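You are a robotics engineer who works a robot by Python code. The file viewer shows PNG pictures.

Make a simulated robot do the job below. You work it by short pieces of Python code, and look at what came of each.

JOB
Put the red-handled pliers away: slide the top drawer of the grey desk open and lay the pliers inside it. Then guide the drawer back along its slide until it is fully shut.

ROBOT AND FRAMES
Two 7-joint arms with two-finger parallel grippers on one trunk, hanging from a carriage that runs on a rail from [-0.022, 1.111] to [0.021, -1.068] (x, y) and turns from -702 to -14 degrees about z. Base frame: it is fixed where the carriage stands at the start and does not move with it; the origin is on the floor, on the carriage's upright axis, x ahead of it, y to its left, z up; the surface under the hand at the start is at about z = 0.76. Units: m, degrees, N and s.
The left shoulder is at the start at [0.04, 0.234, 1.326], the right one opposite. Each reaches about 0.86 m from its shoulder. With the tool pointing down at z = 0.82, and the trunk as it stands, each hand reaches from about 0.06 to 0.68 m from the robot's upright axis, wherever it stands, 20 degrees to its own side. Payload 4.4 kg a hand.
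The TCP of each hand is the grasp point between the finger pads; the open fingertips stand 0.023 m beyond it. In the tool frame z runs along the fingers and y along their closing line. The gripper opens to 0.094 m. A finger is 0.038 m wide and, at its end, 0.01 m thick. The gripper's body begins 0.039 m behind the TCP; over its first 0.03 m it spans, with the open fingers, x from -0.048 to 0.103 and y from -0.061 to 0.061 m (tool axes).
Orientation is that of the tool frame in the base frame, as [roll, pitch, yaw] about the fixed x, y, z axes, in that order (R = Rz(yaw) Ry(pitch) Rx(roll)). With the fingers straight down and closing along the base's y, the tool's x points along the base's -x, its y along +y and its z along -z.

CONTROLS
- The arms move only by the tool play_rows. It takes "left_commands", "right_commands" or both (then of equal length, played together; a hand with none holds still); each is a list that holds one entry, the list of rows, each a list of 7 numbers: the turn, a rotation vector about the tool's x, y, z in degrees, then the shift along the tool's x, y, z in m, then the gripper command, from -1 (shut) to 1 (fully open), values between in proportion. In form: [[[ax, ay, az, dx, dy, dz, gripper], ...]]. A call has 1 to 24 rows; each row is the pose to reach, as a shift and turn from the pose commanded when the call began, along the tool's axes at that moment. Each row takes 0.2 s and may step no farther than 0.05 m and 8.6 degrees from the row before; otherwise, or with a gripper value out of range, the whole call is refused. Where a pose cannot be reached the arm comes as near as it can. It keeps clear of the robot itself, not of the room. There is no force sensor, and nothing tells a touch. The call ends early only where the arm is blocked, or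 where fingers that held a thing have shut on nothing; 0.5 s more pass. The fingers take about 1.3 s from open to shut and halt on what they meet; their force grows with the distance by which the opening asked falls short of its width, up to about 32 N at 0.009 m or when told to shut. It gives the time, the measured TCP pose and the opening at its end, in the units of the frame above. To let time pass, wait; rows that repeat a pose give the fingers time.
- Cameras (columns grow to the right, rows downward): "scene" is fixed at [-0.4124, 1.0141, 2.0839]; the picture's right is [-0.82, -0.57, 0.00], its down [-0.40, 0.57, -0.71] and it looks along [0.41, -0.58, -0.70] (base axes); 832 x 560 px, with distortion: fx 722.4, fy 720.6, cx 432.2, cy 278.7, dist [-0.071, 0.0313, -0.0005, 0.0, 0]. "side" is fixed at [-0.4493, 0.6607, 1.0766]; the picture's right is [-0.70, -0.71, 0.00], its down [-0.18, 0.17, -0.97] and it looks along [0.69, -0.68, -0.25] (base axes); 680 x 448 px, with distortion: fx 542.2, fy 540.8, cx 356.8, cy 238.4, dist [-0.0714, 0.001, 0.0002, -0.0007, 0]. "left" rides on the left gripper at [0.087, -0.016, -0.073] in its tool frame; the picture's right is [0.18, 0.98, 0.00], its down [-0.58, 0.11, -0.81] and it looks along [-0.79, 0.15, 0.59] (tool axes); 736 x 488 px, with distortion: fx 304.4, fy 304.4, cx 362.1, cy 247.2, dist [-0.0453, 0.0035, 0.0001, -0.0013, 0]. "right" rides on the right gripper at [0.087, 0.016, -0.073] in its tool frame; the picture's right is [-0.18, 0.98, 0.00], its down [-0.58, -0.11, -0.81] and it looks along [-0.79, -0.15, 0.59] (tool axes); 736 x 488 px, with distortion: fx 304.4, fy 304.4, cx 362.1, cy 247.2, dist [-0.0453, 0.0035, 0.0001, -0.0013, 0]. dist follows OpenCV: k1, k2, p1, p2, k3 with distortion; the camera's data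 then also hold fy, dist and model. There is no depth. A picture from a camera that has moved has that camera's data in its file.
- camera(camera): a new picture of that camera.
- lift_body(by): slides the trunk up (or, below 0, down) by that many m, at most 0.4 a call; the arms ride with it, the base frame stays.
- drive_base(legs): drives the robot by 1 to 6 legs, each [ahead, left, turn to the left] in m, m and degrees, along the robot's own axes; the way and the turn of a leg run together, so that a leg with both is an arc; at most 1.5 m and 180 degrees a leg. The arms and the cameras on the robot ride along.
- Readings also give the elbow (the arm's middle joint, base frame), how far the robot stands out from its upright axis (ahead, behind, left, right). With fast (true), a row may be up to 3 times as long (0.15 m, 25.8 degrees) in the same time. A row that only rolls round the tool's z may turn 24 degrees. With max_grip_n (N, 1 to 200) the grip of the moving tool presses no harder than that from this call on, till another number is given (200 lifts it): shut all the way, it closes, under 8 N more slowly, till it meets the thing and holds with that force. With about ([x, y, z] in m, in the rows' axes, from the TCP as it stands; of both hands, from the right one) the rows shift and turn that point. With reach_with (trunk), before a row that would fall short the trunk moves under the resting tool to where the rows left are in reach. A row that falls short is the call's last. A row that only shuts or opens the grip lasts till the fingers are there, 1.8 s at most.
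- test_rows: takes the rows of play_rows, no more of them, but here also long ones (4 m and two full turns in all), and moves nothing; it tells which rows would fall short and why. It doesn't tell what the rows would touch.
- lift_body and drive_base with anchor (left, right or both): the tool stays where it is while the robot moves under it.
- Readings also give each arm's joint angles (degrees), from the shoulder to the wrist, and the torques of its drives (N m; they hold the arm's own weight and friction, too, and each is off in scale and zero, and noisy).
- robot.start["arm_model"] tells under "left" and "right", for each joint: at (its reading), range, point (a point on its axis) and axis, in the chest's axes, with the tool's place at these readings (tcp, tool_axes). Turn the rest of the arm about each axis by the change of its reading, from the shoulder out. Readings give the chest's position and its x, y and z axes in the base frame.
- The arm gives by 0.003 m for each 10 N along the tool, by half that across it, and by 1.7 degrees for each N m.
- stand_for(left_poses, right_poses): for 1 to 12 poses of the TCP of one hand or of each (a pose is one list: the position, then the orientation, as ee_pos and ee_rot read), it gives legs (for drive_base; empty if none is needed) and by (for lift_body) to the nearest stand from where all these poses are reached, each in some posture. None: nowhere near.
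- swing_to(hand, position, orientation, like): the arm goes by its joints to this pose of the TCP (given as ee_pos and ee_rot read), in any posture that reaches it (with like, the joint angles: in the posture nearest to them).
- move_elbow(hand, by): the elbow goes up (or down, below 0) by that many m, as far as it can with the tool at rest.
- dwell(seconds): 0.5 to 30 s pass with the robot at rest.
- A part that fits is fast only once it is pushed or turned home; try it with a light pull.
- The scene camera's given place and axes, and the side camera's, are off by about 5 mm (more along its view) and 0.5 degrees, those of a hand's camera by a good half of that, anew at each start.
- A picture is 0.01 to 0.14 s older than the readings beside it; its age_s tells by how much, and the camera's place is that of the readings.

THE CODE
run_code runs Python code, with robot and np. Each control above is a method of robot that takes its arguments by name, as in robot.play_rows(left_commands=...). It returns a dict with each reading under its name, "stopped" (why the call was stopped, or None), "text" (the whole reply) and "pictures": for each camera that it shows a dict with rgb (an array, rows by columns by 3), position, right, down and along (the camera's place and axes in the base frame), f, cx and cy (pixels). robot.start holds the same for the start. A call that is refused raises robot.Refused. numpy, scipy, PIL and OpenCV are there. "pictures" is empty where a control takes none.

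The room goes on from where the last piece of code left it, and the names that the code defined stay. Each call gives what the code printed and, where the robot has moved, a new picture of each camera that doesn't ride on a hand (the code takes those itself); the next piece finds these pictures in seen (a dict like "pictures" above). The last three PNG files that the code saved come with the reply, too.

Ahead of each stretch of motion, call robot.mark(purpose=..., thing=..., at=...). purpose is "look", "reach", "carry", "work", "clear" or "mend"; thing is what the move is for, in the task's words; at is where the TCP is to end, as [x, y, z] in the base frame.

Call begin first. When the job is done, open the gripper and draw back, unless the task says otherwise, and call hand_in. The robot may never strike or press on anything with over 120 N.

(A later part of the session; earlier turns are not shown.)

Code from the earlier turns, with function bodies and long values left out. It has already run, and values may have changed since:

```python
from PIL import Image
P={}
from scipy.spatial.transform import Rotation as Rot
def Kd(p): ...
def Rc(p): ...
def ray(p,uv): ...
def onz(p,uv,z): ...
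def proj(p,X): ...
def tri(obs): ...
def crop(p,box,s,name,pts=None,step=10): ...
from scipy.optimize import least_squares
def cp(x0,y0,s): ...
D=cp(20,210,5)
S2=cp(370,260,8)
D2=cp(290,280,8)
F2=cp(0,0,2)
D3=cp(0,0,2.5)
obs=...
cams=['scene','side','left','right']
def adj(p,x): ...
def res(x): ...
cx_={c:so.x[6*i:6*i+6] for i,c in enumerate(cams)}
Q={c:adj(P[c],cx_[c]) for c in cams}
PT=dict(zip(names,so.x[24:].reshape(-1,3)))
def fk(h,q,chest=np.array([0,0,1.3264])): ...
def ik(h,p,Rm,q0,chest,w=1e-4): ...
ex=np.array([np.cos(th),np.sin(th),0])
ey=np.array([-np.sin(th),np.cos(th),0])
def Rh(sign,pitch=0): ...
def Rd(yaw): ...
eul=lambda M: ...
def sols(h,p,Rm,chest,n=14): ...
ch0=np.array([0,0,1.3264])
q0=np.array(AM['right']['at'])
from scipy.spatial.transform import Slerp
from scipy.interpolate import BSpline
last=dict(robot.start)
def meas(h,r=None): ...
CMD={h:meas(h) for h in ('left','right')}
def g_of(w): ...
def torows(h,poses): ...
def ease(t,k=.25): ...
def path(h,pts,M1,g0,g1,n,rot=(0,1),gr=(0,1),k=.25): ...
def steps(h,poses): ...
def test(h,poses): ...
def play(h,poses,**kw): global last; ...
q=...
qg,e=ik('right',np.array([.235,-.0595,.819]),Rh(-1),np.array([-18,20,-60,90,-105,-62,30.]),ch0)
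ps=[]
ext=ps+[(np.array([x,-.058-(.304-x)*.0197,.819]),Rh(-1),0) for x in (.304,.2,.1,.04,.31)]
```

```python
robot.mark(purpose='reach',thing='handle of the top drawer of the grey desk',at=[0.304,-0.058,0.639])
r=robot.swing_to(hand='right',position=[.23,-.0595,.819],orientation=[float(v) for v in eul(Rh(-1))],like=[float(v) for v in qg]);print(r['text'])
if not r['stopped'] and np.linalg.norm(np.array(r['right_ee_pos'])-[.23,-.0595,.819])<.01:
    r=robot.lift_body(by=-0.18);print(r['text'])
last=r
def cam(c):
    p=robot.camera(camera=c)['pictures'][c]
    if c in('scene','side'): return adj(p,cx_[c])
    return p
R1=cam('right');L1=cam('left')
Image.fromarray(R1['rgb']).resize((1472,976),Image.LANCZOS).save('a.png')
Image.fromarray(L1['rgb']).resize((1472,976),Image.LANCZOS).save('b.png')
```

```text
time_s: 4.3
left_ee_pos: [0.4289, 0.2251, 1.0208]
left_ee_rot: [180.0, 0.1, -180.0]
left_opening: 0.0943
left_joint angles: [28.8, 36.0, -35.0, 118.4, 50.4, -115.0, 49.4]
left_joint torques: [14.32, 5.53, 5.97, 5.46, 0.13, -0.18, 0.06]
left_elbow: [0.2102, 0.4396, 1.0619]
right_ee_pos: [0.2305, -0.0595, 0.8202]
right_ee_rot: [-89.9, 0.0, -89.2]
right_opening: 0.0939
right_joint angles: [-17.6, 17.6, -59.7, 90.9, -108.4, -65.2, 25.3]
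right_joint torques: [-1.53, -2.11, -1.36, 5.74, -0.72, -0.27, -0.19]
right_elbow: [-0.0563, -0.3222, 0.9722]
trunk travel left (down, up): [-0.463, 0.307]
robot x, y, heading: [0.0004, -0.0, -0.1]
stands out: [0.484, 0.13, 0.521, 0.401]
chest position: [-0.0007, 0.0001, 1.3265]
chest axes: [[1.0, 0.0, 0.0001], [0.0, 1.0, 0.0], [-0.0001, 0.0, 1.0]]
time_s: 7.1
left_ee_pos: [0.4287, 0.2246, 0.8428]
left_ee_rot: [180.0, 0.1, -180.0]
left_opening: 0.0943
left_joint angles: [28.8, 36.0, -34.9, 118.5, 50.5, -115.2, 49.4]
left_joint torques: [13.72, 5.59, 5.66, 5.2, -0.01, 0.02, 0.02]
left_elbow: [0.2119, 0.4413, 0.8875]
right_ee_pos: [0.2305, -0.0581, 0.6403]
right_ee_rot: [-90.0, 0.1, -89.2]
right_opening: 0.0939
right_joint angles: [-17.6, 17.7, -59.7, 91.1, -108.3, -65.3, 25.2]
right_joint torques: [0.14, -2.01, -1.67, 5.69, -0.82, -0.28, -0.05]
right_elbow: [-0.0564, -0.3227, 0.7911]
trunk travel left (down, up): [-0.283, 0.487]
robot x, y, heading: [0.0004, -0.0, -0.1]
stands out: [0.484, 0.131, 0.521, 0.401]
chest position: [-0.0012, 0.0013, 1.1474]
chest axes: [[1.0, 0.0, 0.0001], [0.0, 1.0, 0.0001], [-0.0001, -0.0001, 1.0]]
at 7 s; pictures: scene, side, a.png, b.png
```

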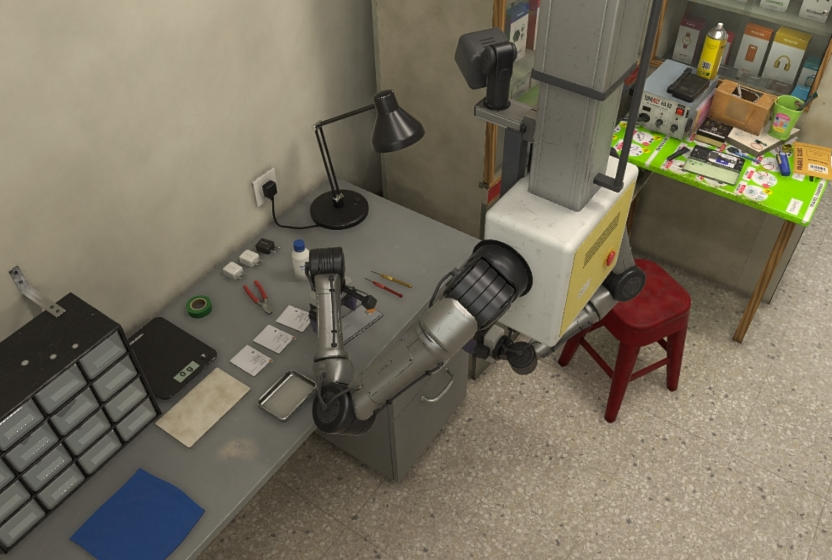

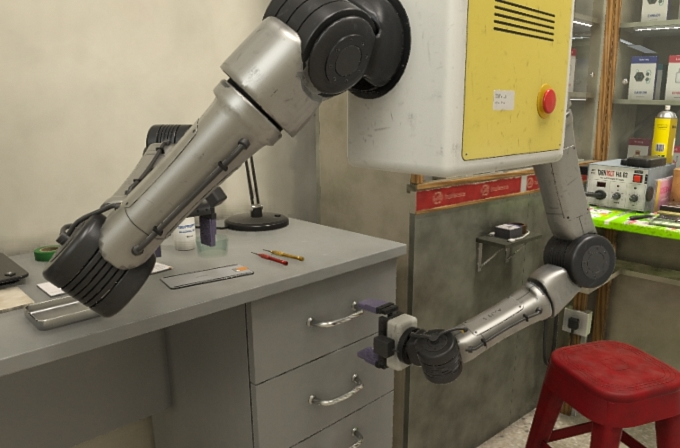

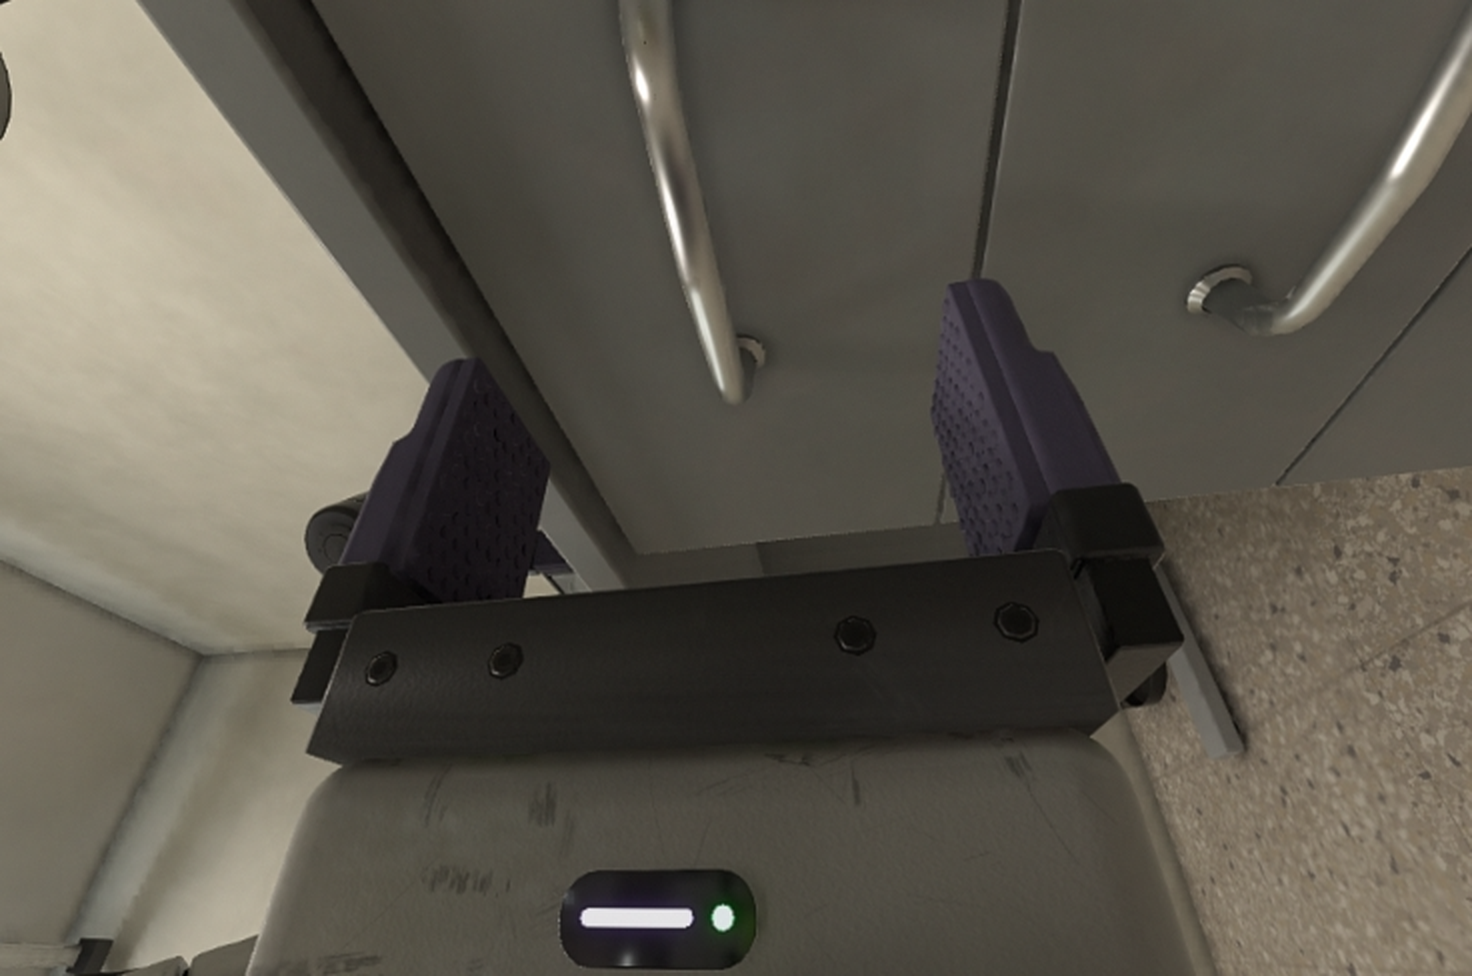

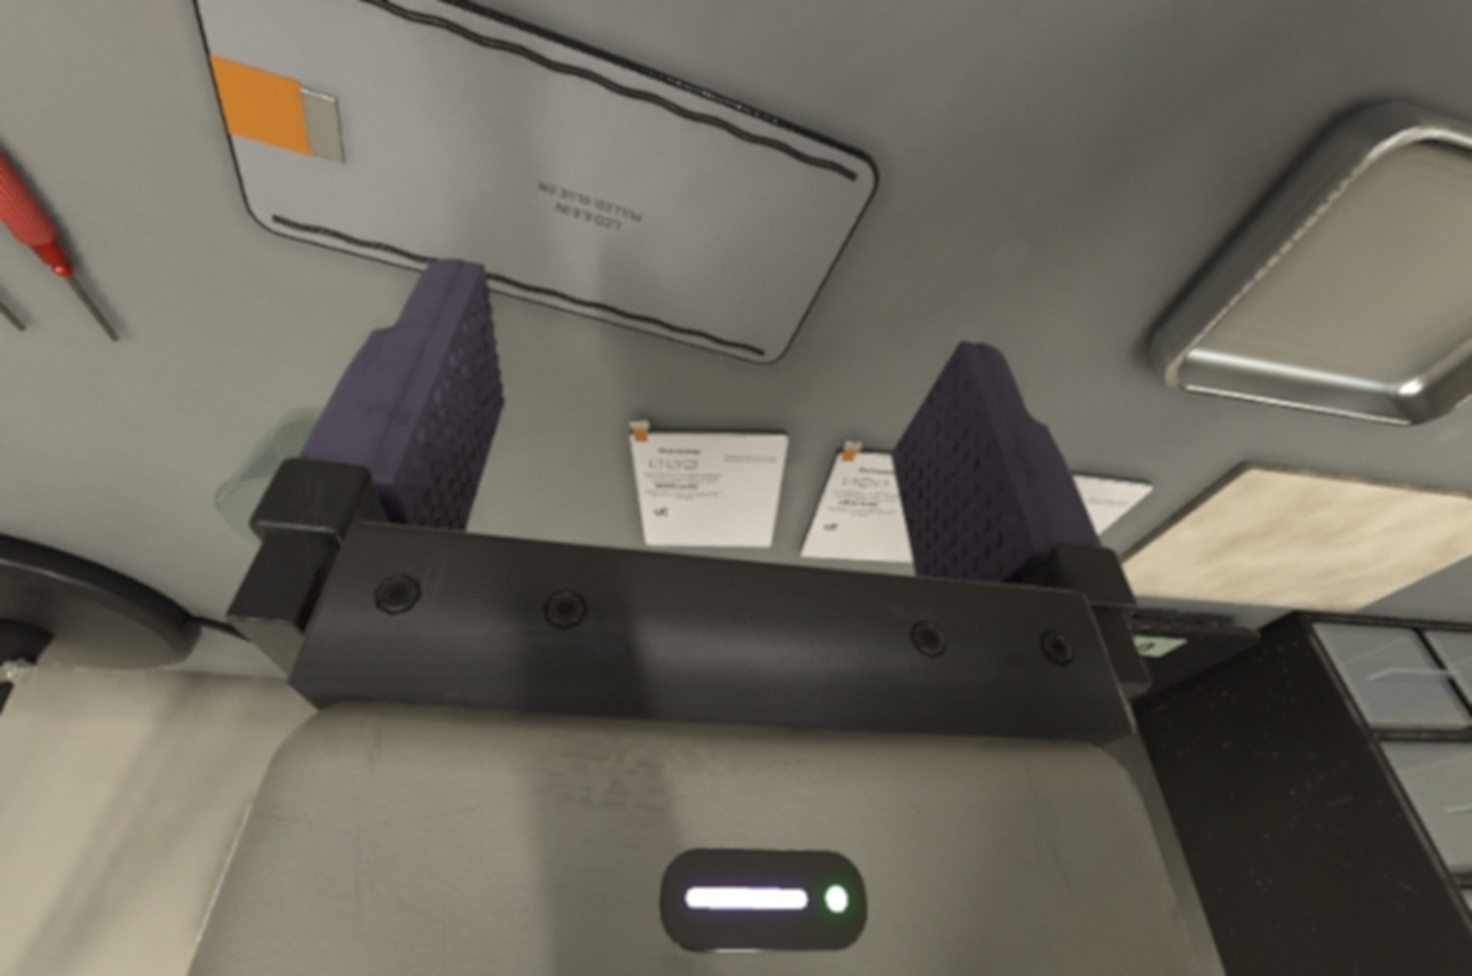

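```python
V={'scene':('scene',P['scene']),'side':('side',P['side']),'left':('left',P['left']),'right':('right',P['right']),'R1':('right',R1),'L1':('left',L1)}
obs['h1l']['R1']=F2(745,355);obs['h2l']['R1']=F2(1220,291);obs['gapl']['R1']=F2(937,524)
obs['b1a']['L1']=F2(644,545);obs['b1b']['L1']=F2(771,548);obs['b1c']['L1']=F2(788,435);obs['b2a']['L1']=F2(801,556);obs['b3c']['L1']=F2(1154,484);obs['sr']['L1']=F2(117,340);obs['sy']['L1']=F2(24,330)
obs['topl']=dict(R1=F2(638,554),side=D(1157,459))
del obs['topl']
def adjc(p,x):
    q=dict(p);M=Rc(p)@Rot.from_rotvec(x[3:]).as_matrix()
    q['position']=p['position']+Rc(p)@x[:3];q['right'],q['down'],q['along']=M.T;return q
def bundle(show=True):
    global CX,Q,PT
    names=list(obs)
    X0=np.array([tri([(V[c][1],uv) for c,uv in obs[n].items()])[0] for n in names])
    def res(x):
        r=[];Q={v:adjc(p,x[6*cams.index(c):][:6]) for v,(c,p) in V.items()}
        for i,c in enumerate(cams):
            k=1 if i<2 else .6
            r+=list(x[6*i:6*i+3]/(.004*k))+list(x[6*i+3:6*i+6]/np.radians(.4*k))
        for n,Xn in zip(names,x[24:].reshape(-1,3)):
            for c,uv in obs[n].items(): r+=list((proj(Q[c],Xn)[0]-uv)/(0.6 if n[0]!='p' else 1.2))
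        return np.array(r)
    so=least_squares(res,np.r_[np.zeros(24),X0.ravel()],loss='soft_l1')
    CX={c:so.x[6*i:6*i+6] for i,c in enumerate(cams)}
    Q={v:adjc(p,CX[c]) for v,(c,p) in V.items()};PT=dict(zip(names,so.x[24:].reshape(-1,3)))
    print(so.cost,len(so.fun))
    for c in cams: print(c,CX[c][:3],np.degrees(CX[c][3:]))
    if show:
        for n in names: print(n,PT[n])
bundle()
def raw(c): return robot.camera(camera=c)['pictures'][c]
def cam(c): return adjc(raw(c),CX[c])
def onplane(p,uv,n,X):
    o,v=ray(p,uv);return o+v*((np.array(X)-o)@n)/(v@n)
zh=(PT['h1l'][2]+PT['h1r'][2])/2
print('bow side',[onz(Q['side'],D2(*u),zh) for u in [(330,353),(400,332),(470,305),(530,277)]])
print('bow scene',[onz(Q['scene'],S2(*u),zh) for u in [(535,556),(580,520),(620,480),(660,425)]])
print('bar R1',[onplane(Q['R1'],F2(*u),ex,[.305,-.058,0]) for u in [(648,30),(660,120),(683,220),(708,300)]])
print('gap R1',[onplane(Q['R1'],F2(*u),ex,PT['gapl']) for u in [(1014,5),(996,140),(979,270)]])
print('desk edge R1',[onz(Q['R1'],F2(*u),.755) for u in [(139,0),(290,199),(425,378)]])
print('gap side',[onz(Q['side'],u,PT['gapl'][2]) for u in [D3(638,962),D2(5,722),D2(420,545),D2(835,358)]])
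print('desk edge side',[onz(Q['side'],uv,.755) for uv in [D3(0,903),D(440,597),D(1000,428),D(1490,300),D3(1015,610)]])
```

```text
14.253769669373796 192
scene [-0.001   0.0009 -0.0026] [-0.5714 -0.1926  0.1443]
side [-0.0005 -0.0001  0.0056] [-0.1921  0.3867 -0.1035]
left [ 0.0005  0.0005 -0.0003] [ 0.4038  0.2659 -0.0931]
right [ 0.0012 -0.0009 -0.0032] [-0.0298  0.083   0.0301]
b1a [0.595  0.2183 0.7606]
b1b [0.5857 0.2787 0.7604]
b1c [0.507  0.2657 0.7593]
b2a [0.5916 0.2957 0.7602]
b2b [0.5861 0.3563 0.7602]
b2c [0.5071 0.3483 0.7598]
b3a [0.5878 0.3726 0.7607]
b3c [0.5068 0.4312 0.7598]
sr [0.502  0.0329 0.759 ]
sy [0.5026 0.0029 0.759 ]
h1l [0.3385 0.0108 0.6422]
h1r [ 0.3417 -0.118   0.6408]
h2l [0.339  0.0117 0.4673]
h2r [ 0.3428 -0.1204  0.4634]
gapl [0.3364 0.1485 0.5567]
corner [ 0.3275 -0.2699  0.755 ]
ptip [0.613  0.2668 0.7652]
ppiv [0.6395 0.2566 0.7643]
pe1 [0.7258 0.207  0.7606]
pe2 [0.7364 0.2359 0.761 ]
pr1 [0.6592 0.2373 0.7628]
pr2 [0.6683 0.2573 0.7618]
tape [0.7732 0.3566 0.7747]
bow side [array([ 0.3021, -0.0143,  0.6415]), array([ 0.2996, -0.0358,  0.6415]), array([ 0.2999, -0.0606,  0.6415]), array([ 0.3024, -0.0848,  0.6415])]
bow scene [array([ 0.3041, -0.0117,  0.6415]), array([ 0.3009, -0.0333,  0.6415]), array([ 0.3   , -0.0556,  0.6415]), array([ 0.303 , -0.0839,  0.6415])]
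bar R1 [array([ 0.306 , -0.1089,  0.6438]), array([ 0.3057, -0.0914,  0.6461]), array([ 0.3052, -0.0668,  0.6467]), array([ 0.3047, -0.0416,  0.6454])]
gap R1 [array([ 0.3411, -0.0888,  0.5574]), array([ 0.3404, -0.0554,  0.5572]), array([ 0.3395, -0.0116,  0.5564])]
desk edge R1 [array([ 0.3198, -0.135 ,  0.755 ]), array([ 0.3195, -0.0871,  0.755 ]), array([ 0.3179, -0.0189,  0.755 ])]
gap side [array([0.3353, 0.1495, 0.5567]), array([0.3343, 0.066 , 0.5567]), array([ 0.335 , -0.0758,  0.5567]), array([ 0.3401, -0.2503,  0.5567])]
desk edge side [array([0.3092, 0.5511, 0.755 ]), array([0.3153, 0.4085, 0.755 ]), array([0.3263, 0.2157, 0.755 ]), array([0.3193, 0.0034, 0.755 ]), array([ 0.3275, -0.2699,  0.755 ])]
at 7 s; pictures: none, as the robot has not moved
```

```python
CMD={h:meas(h) for h in ('left','right')}
H=np.array([.305,-.054,.644])
robot.mark(purpose='reach',thing='handle of the top drawer of the grey desk',at=H.tolist())
ps=path('right',[H],Rh(-1),1,g_of(.036),7)+[(H,Rh(-1),-1)]
r=play('right',ps)
R2=cam('right');Image.fromarray(R2['rgb']).resize((1472,976),Image.LANCZOS).save('a.png')
```

```text
time_s: 9.4
left_ee_pos: [0.4282, 0.2247, 0.8421]
left_ee_rot: [180.0, 0.1, -180.0]
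left_opening: 0.0943
left_joint angles: [28.7, 36.0, -34.9, 118.4, 50.4, -115.1, 49.4]
left_joint torques: [13.92, 5.33, 5.94, 5.36, 0.08, -0.12, 0.02]
left_elbow: [0.2119, 0.4413, 0.8875]
right_ee_pos: [0.3053, -0.0546, 0.6454]
right_ee_rot: [-89.7, 0.1, -88.7]
right_opening: 0.0112
right_joint angles: [-11.0, 15.6, -56.5, 89.6, -103.4, -59.0, 23.1]
right_joint torques: [0.94, -0.68, -0.29, 3.59, 0.26, 0.35, -0.18]
right_elbow: [-0.0111, -0.308, 0.7827]
right joints allow a turn about the tool's z of: [150.0, -220.0]
trunk travel left (down, up): [-0.283, 0.487]
robot x, y, heading: [0.0004, -0.0, -0.1]
stands out: [0.484, 0.094, 0.521, 0.389]
chest position: [-0.0013, 0.001, 1.1474]
chest axes: [[1.0, 0.0, 0.0], [0.0, 1.0, -0.0002], [0.0, 0.0002, 1.0]]
at 9 s; pictures: scene, side, a.png
```

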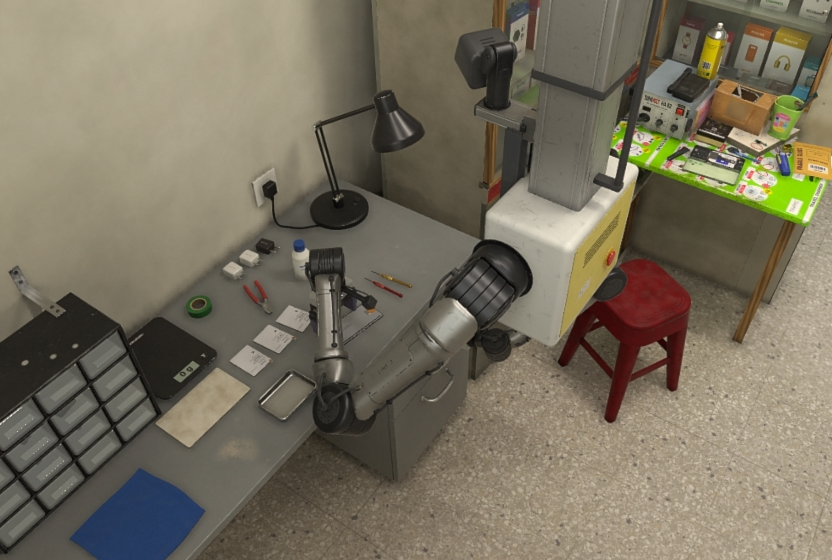

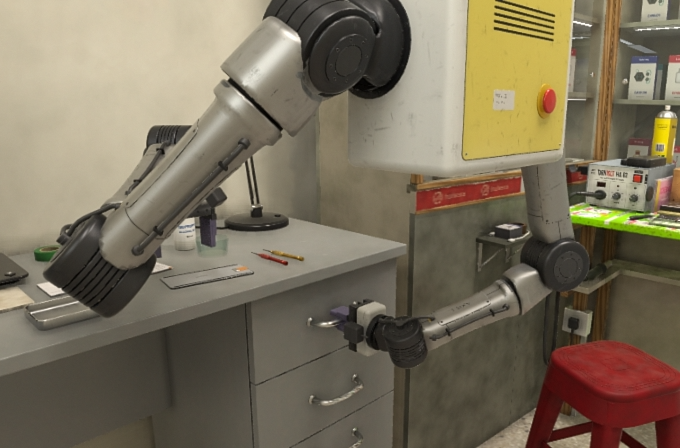

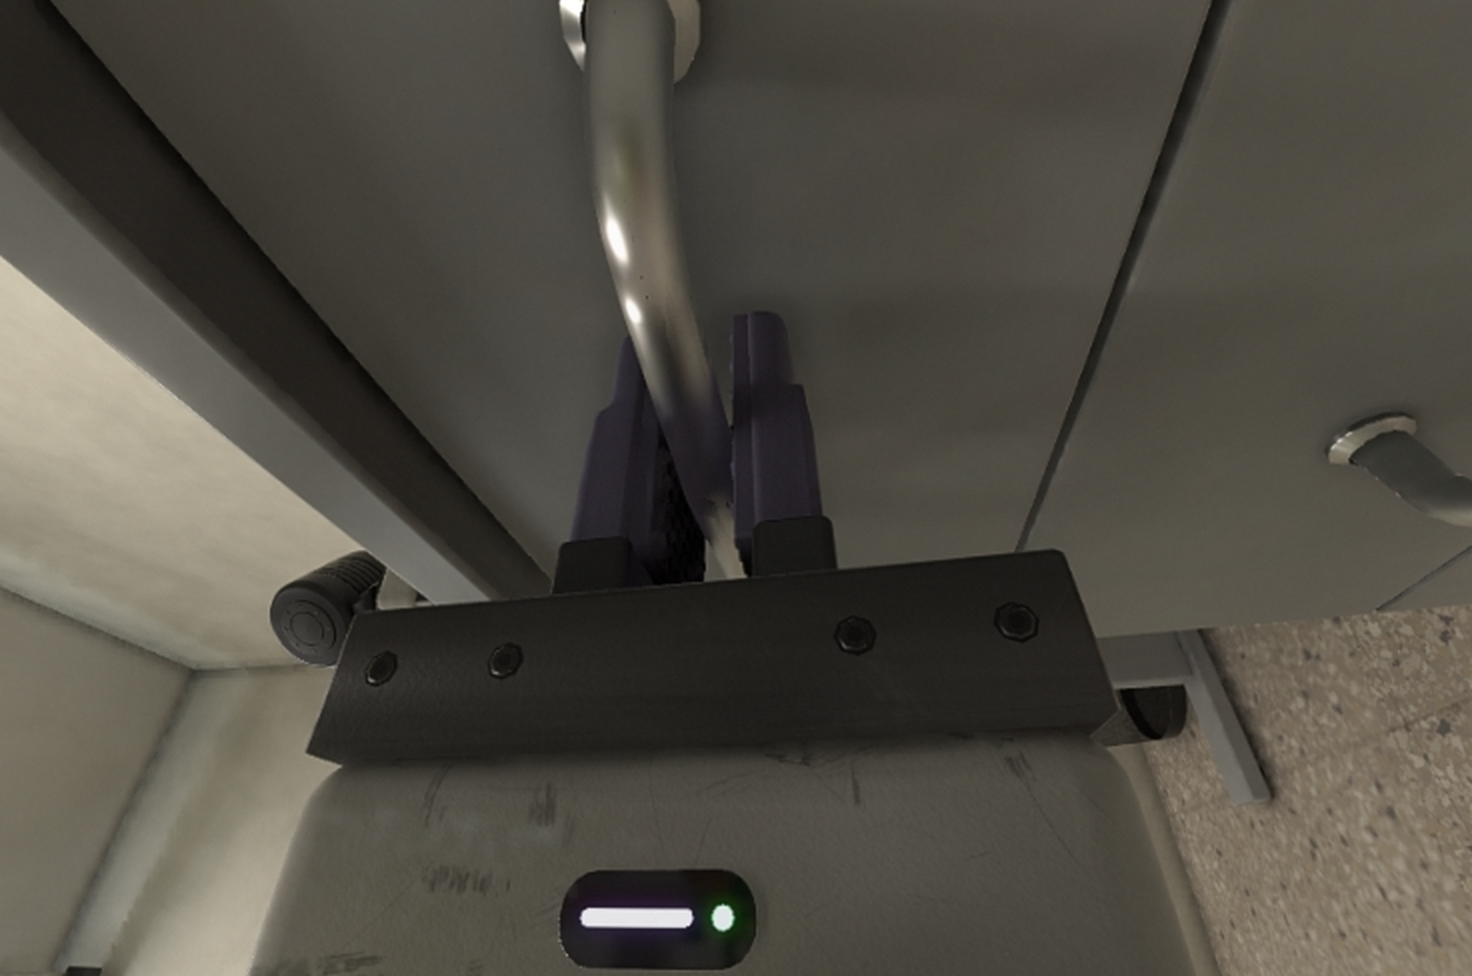

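```python
Hshut=meas('right')[0];side_shut=cam('side')
Ho=H-.24*ex+[0,0,.001]
ps=path('right',[Ho],Rh(-1),-1,-1,18,k=.3)
t=test('right',ps)
if 'every row' in t['text']:
    robot.mark(purpose='work',thing='top drawer of the grey desk',at=Ho.tolist())
    r=play('right',ps)
R3=cam('right');Image.fromarray(R3['rgb']).resize((1472,976),Image.LANCZOS).save('a.png')
```

```text
(np.float64(0.019), np.float64(0.0))
every row is in reach
time_s: 13.5
left_ee_pos: [0.4298, 0.2252, 0.8418]
left_ee_rot: [180.0, 0.1, -180.0]
left_opening: 0.0943
left_joint angles: [28.7, 36.0, -35.0, 118.4, 50.4, -115.1, 49.4]
left_joint torques: [14.3, 5.21, 5.98, 5.39, 0.08, -0.09, 0.04]
left_elbow: [0.2119, 0.4413, 0.8875]
right_ee_pos: [0.0696, -0.0594, 0.6454]
right_ee_rot: [-89.6, 0.0, -88.7]
right_opening: 0.0112
right_joint angles: [-30.1, 19.5, -67.5, 88.2, -120.0, -79.9, 29.6]
right_joint torques: [-12.84, 1.02, -4.21, 3.53, -0.27, -0.29, -0.08]
right_elbow: [-0.1307, -0.3321, 0.8271]
right joints allow a turn about the tool's z of: [150.0, -230.0]
trunk travel left (down, up): [-0.283, 0.487]
robot x, y, heading: [0.0004, -0.0, -0.1]
stands out: [0.485, 0.203, 0.521, 0.409]
chest position: [0.0003, 0.0002, 1.1455]
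chest axes: [[1.0, 0.0, 0.0008], [0.0, 1.0, 0.0003], [-0.0008, -0.0003, 1.0]]
at 13 s; pictures: scene, side, a.png
```

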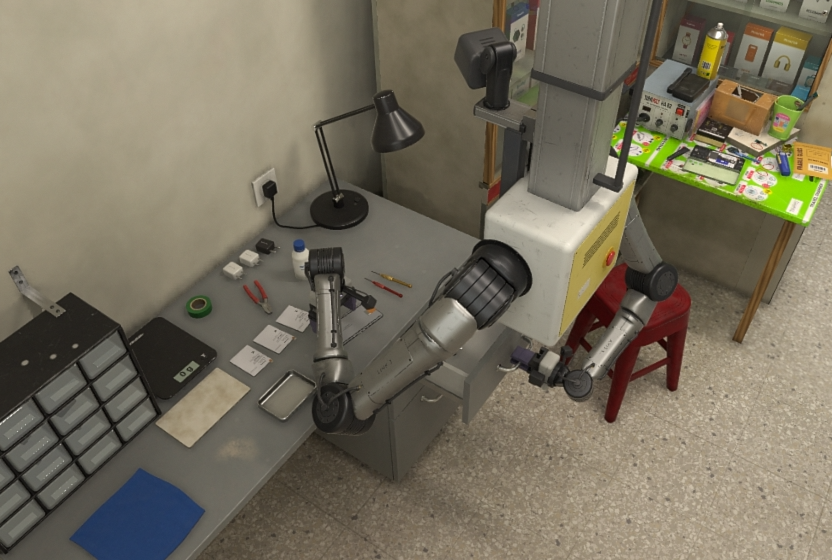

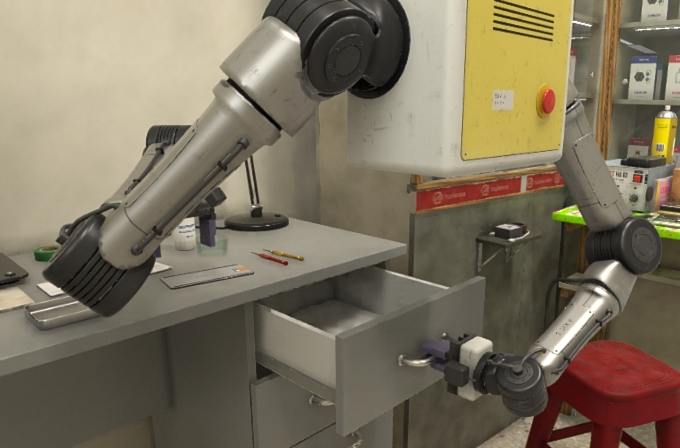

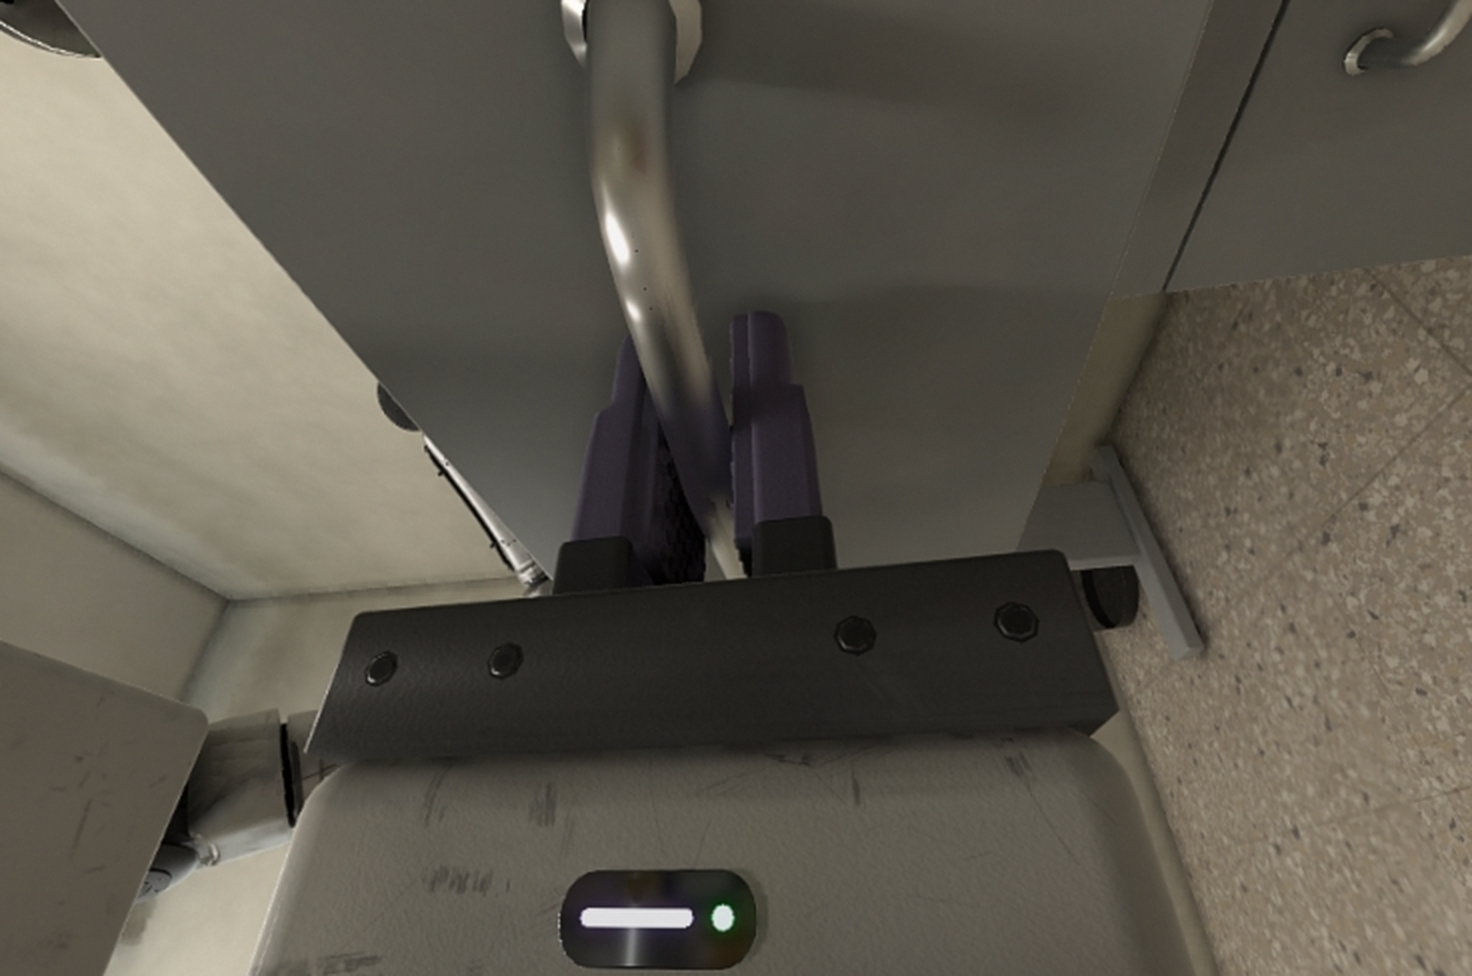

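```python
SD=cam('side');SC=cam('scene')
crop(SD,(235,245,500,445),6,'a.png')
crop(SC,(400,300,560,440),8,'b.png')
```

```text
at 13 s; pictures: a.png, b.png
```

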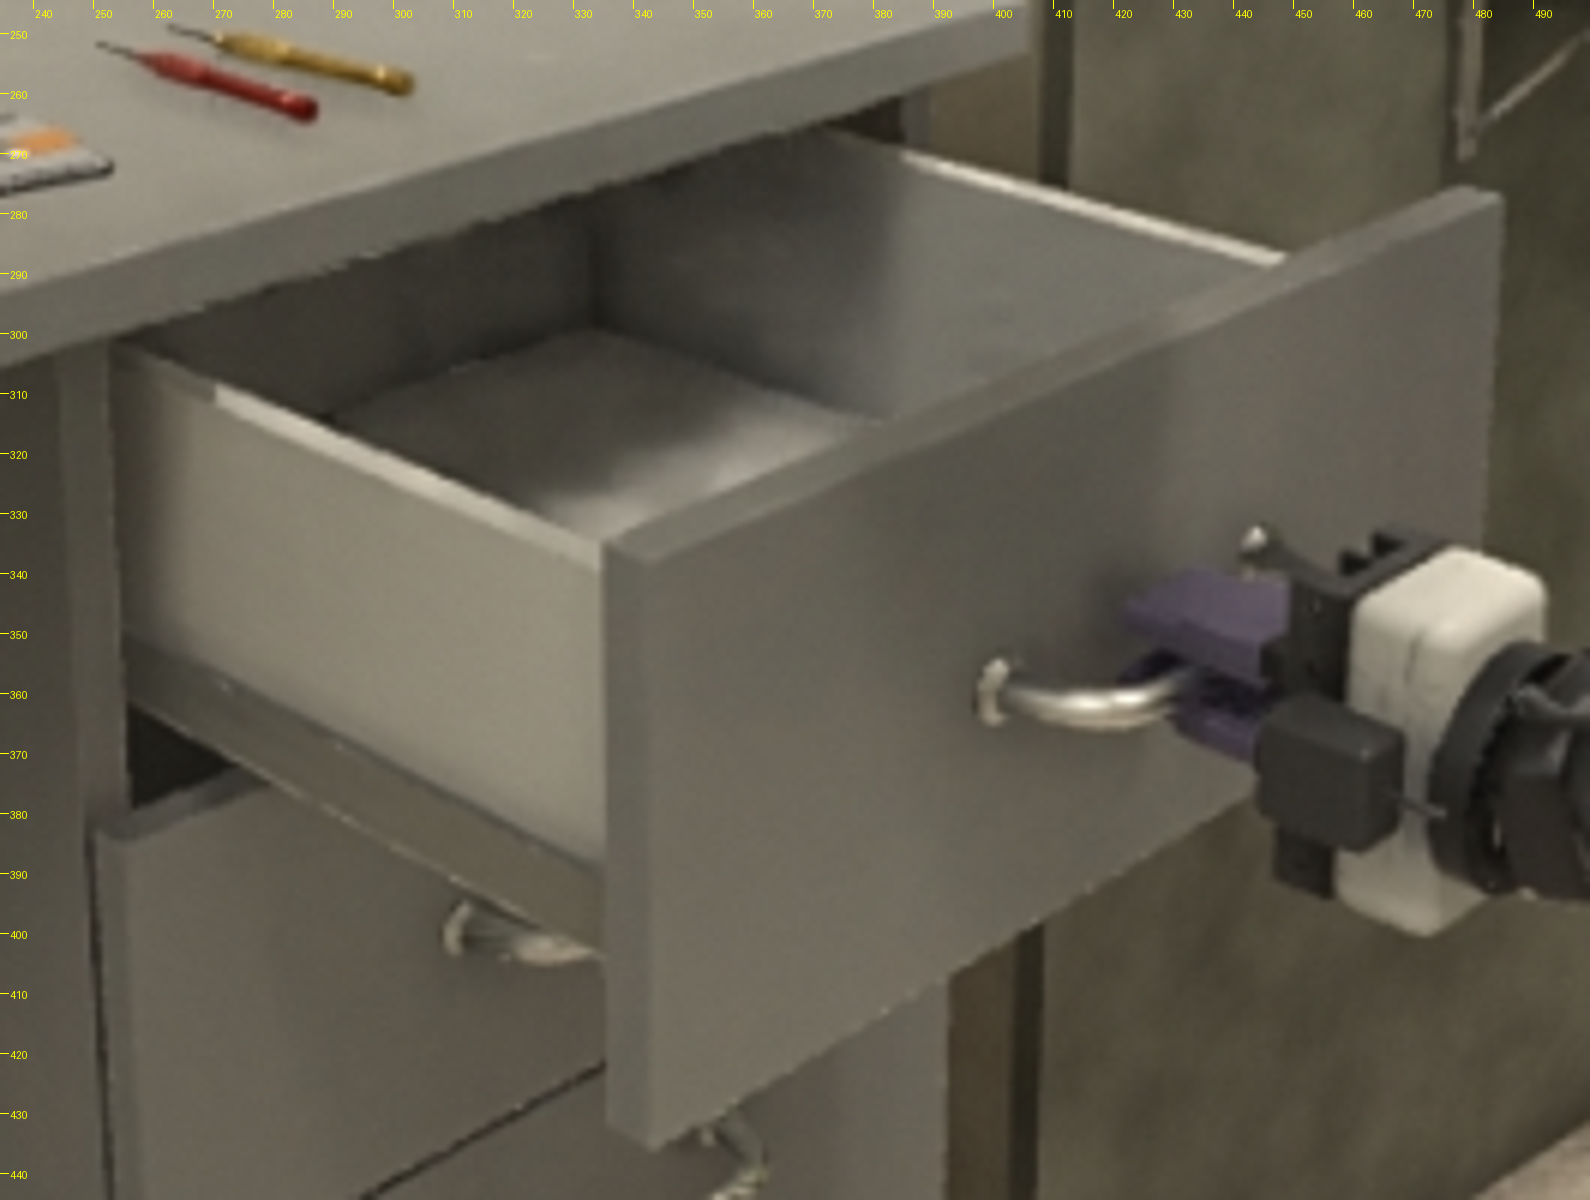

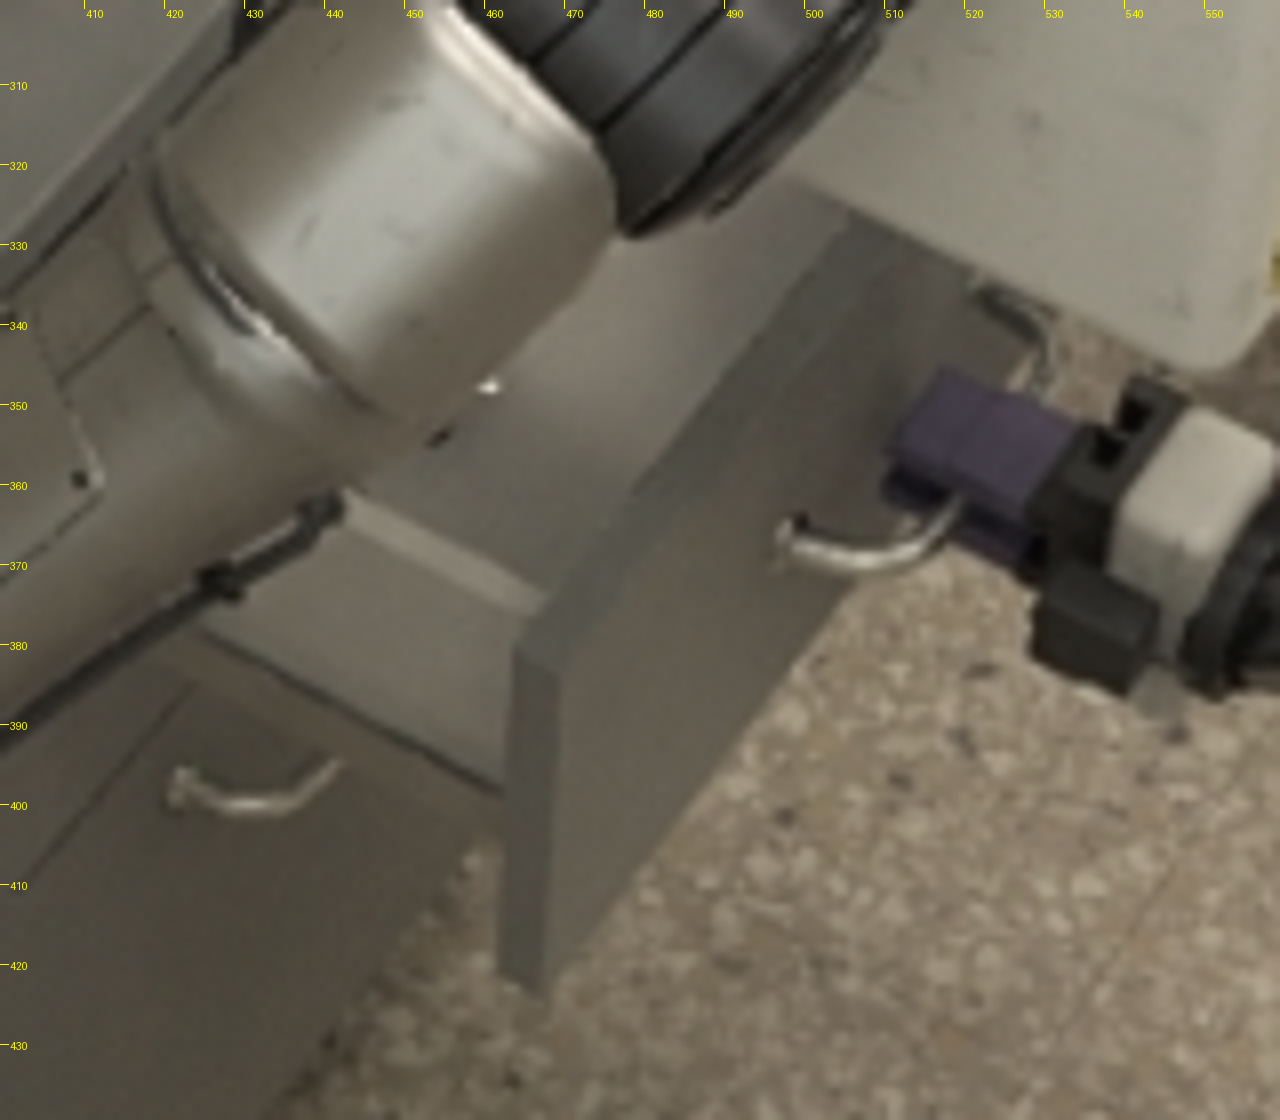

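```python
A=cp(235,245,6);B=cp(400,300,8)
obs['ftl']=dict(side=A(652,563),scene=B(560,672));obs['fbl']=dict(side=A(652,1150),scene=B(540,997));obs['ftl_in']=dict(side=A(603,543),scene=B(514,650))
obs['h1l_o']=dict(side=A(995,692),scene=B(788,540))
bundle(False)
for n in ('ftl','fbl','ftl_in','h1l_o','h1l','gapl'):print(n,PT[n])
sd=Q['side']
ftr=onplane(sd,A(1502,197),ex,PT['ftl']);print('ftr',ftr)
yc=(ftr@ey+PT['ftl']@ey)/2;print('yc',yc)
for z in (.69,.70,.705,.71):
    print(z,'L outer side',onz(sd,A(400,482),z)@ey,'scene',onz(Q['scene'],B(440,570),z)@ey,'L inner',onz(sd,A(400,458),z)@ey,'R inner',onz(sd,A(1100,218),z)@ey)
for yin in (-.222,-.227,-.232):
    print(yin,[onplane(sd,A(*u),ey,ey*yin) for u in [(595,326),(750,376),(880,420)]])
print('slide bottom',[onplane(sd,A(*u),ey,ey*.124) for u in [(130,703),(600,955),(130,630),(600,865)]])
pe=(PT['pe1']+PT['pe2'])/2;pr=(PT['pr1']+PT['pr2'])/2;ax=PT['ptip']-pe;yawp=np.degrees(np.arctan2(ax[1],ax[0]));print(pe,pr,PT['ptip'],yawp,np.linalg.norm(ax))
CMD['left']=meas('left')
ps=path('left',[[.56,.25,.86],[.668,.245,.825]],Rd(yawp),1,g_of(.06),12)
t=test('left',ps+[(np.array([.675,.243,.781]),Rd(yawp),0)])
```

```text
14.678010530388672 208
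scene [-0.0005  0.0004 -0.0027] [-0.5776 -0.2075  0.1   ]
side [-0.0016  0.0004  0.0056] [-0.1683  0.4449 -0.108 ]
left [ 0.0005  0.0004 -0.0004] [ 0.4085  0.2701 -0.0994]
right [ 0.0011 -0.0009 -0.0033] [-0.0274  0.0818  0.0207]
ftl [0.1023 0.1411 0.7259]
fbl [0.1042 0.1398 0.5534]
ftl_in [0.1174 0.1436 0.7274]
h1l_o [0.105  0.0021 0.6394]
h1l [0.3385 0.0108 0.6422]
gapl [0.3364 0.1484 0.5568]
ftr [ 0.1103 -0.2638  0.7263]
yc -0.06341219660177955
0.69 L outer side 0.09697957360933095 scene 0.10395013317347138 L inner 0.08534819058304334 R inner -0.23837055588696413
0.7 L outer side 0.11178475638197692 scene 0.11054421611412502 L inner 0.10045559669265151 R inner -0.21485182331907798
0.705 L outer side 0.1191873477682998 scene 0.11384125758445184 L inner 0.10800929974745554 R inner -0.20309245703513482
0.71 L outer side 0.1265899391546228 scene 0.11713829905477854 L inner 0.11556300280225958 R inner -0.19133309075119176
-0.222 [array([ 0.5097, -0.212 ,  0.5856]), array([ 0.4192, -0.2138,  0.5882]), array([ 0.3494, -0.2152,  0.5892])]
-0.227 [array([ 0.515 , -0.2169,  0.5829]), array([ 0.4241, -0.2187,  0.5854]), array([ 0.3538, -0.2201,  0.5865])]
-0.232 [array([ 0.5204, -0.2218,  0.5801]), array([ 0.429 , -0.2236,  0.5827]), array([ 0.3583, -0.225 ,  0.5838])]
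slide bottom [array([0.3544, 0.131 , 0.5902]), array([0.1383, 0.1268, 0.5923]), array([0.3523, 0.131 , 0.6165]), array([0.138 , 0.1267, 0.6202])]
[0.7309 0.2214 0.7608] [0.6636 0.2472 0.7623] [0.6129 0.2668 0.7652] 158.97892183530303 0.12653460546770615
(np.float64(0.0446), np.float64(2.34))
every row is in reach
at 13 s; pictures: scene, side
```

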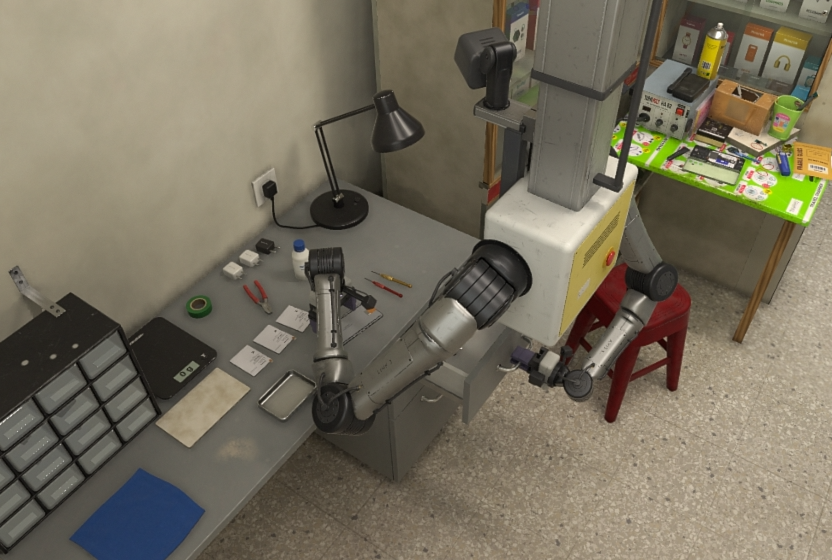

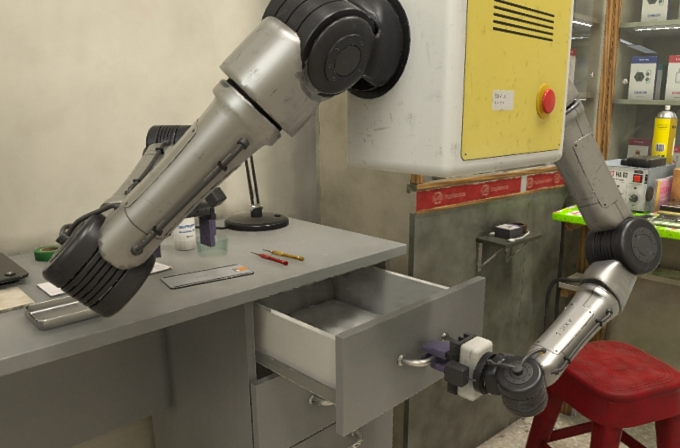

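```python
robot.mark(purpose='reach',thing='red-handled pliers',at=[.670,.245,.781])
ps=path('left',[[.57,.25,.855],[.668,.245,.825]],Rd(yawp),1,g_of(.06),11)
r=play('left',ps)
L2=raw('left');Image.fromarray(L2['rgb']).resize((1472,976),Image.LANCZOS).save('a.png')
crop(L2,(280,60,480,280),6,'b.png',pts=proj(adjc(L2,CX['left']),[PT[n] for n in ('ptip','ppiv','pe1','pe2','pr1','pr2')]))
```

```text
time_s: 16.5
left_ee_pos: [0.6667, 0.2461, 0.8248]
left_ee_rot: [-179.9, -0.2, 159.3]
left_opening: 0.06
left_joint angles: [61.1, 22.9, -55.1, 56.2, 55.9, -92.5, 3.6]
left_joint torques: [23.92, 2.26, 6.0, 5.17, 0.07, -0.09, 0.05]
left_elbow: [0.3616, 0.3576, 0.9908]
right_ee_pos: [0.0675, -0.0594, 0.645]
right_ee_rot: [-89.7, 0.0, -88.7]
right_opening: 0.0112
right_joint angles: [-30.2, 19.5, -67.6, 88.1, -120.0, -79.9, 29.6]
right_joint torques: [-11.85, 0.67, -3.61, 3.82, -0.19, -0.29, -0.01]
right_elbow: [-0.1307, -0.3321, 0.8271]
left joints allow a turn about the tool's z of: [180.0, -210.0]
trunk travel left (down, up): [-0.283, 0.487]
robot x, y, heading: [0.0004, -0.0, -0.1]
stands out: [0.719, 0.204, 0.439, 0.41]
chest position: [-0.0, 0.0004, 1.146]
chest axes: [[1.0, 0.0, 0.0006], [0.0, 1.0, 0.0004], [-0.0006, -0.0004, 1.0]]
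at 17 s; pictures: scene, side, a.png, b.png
```

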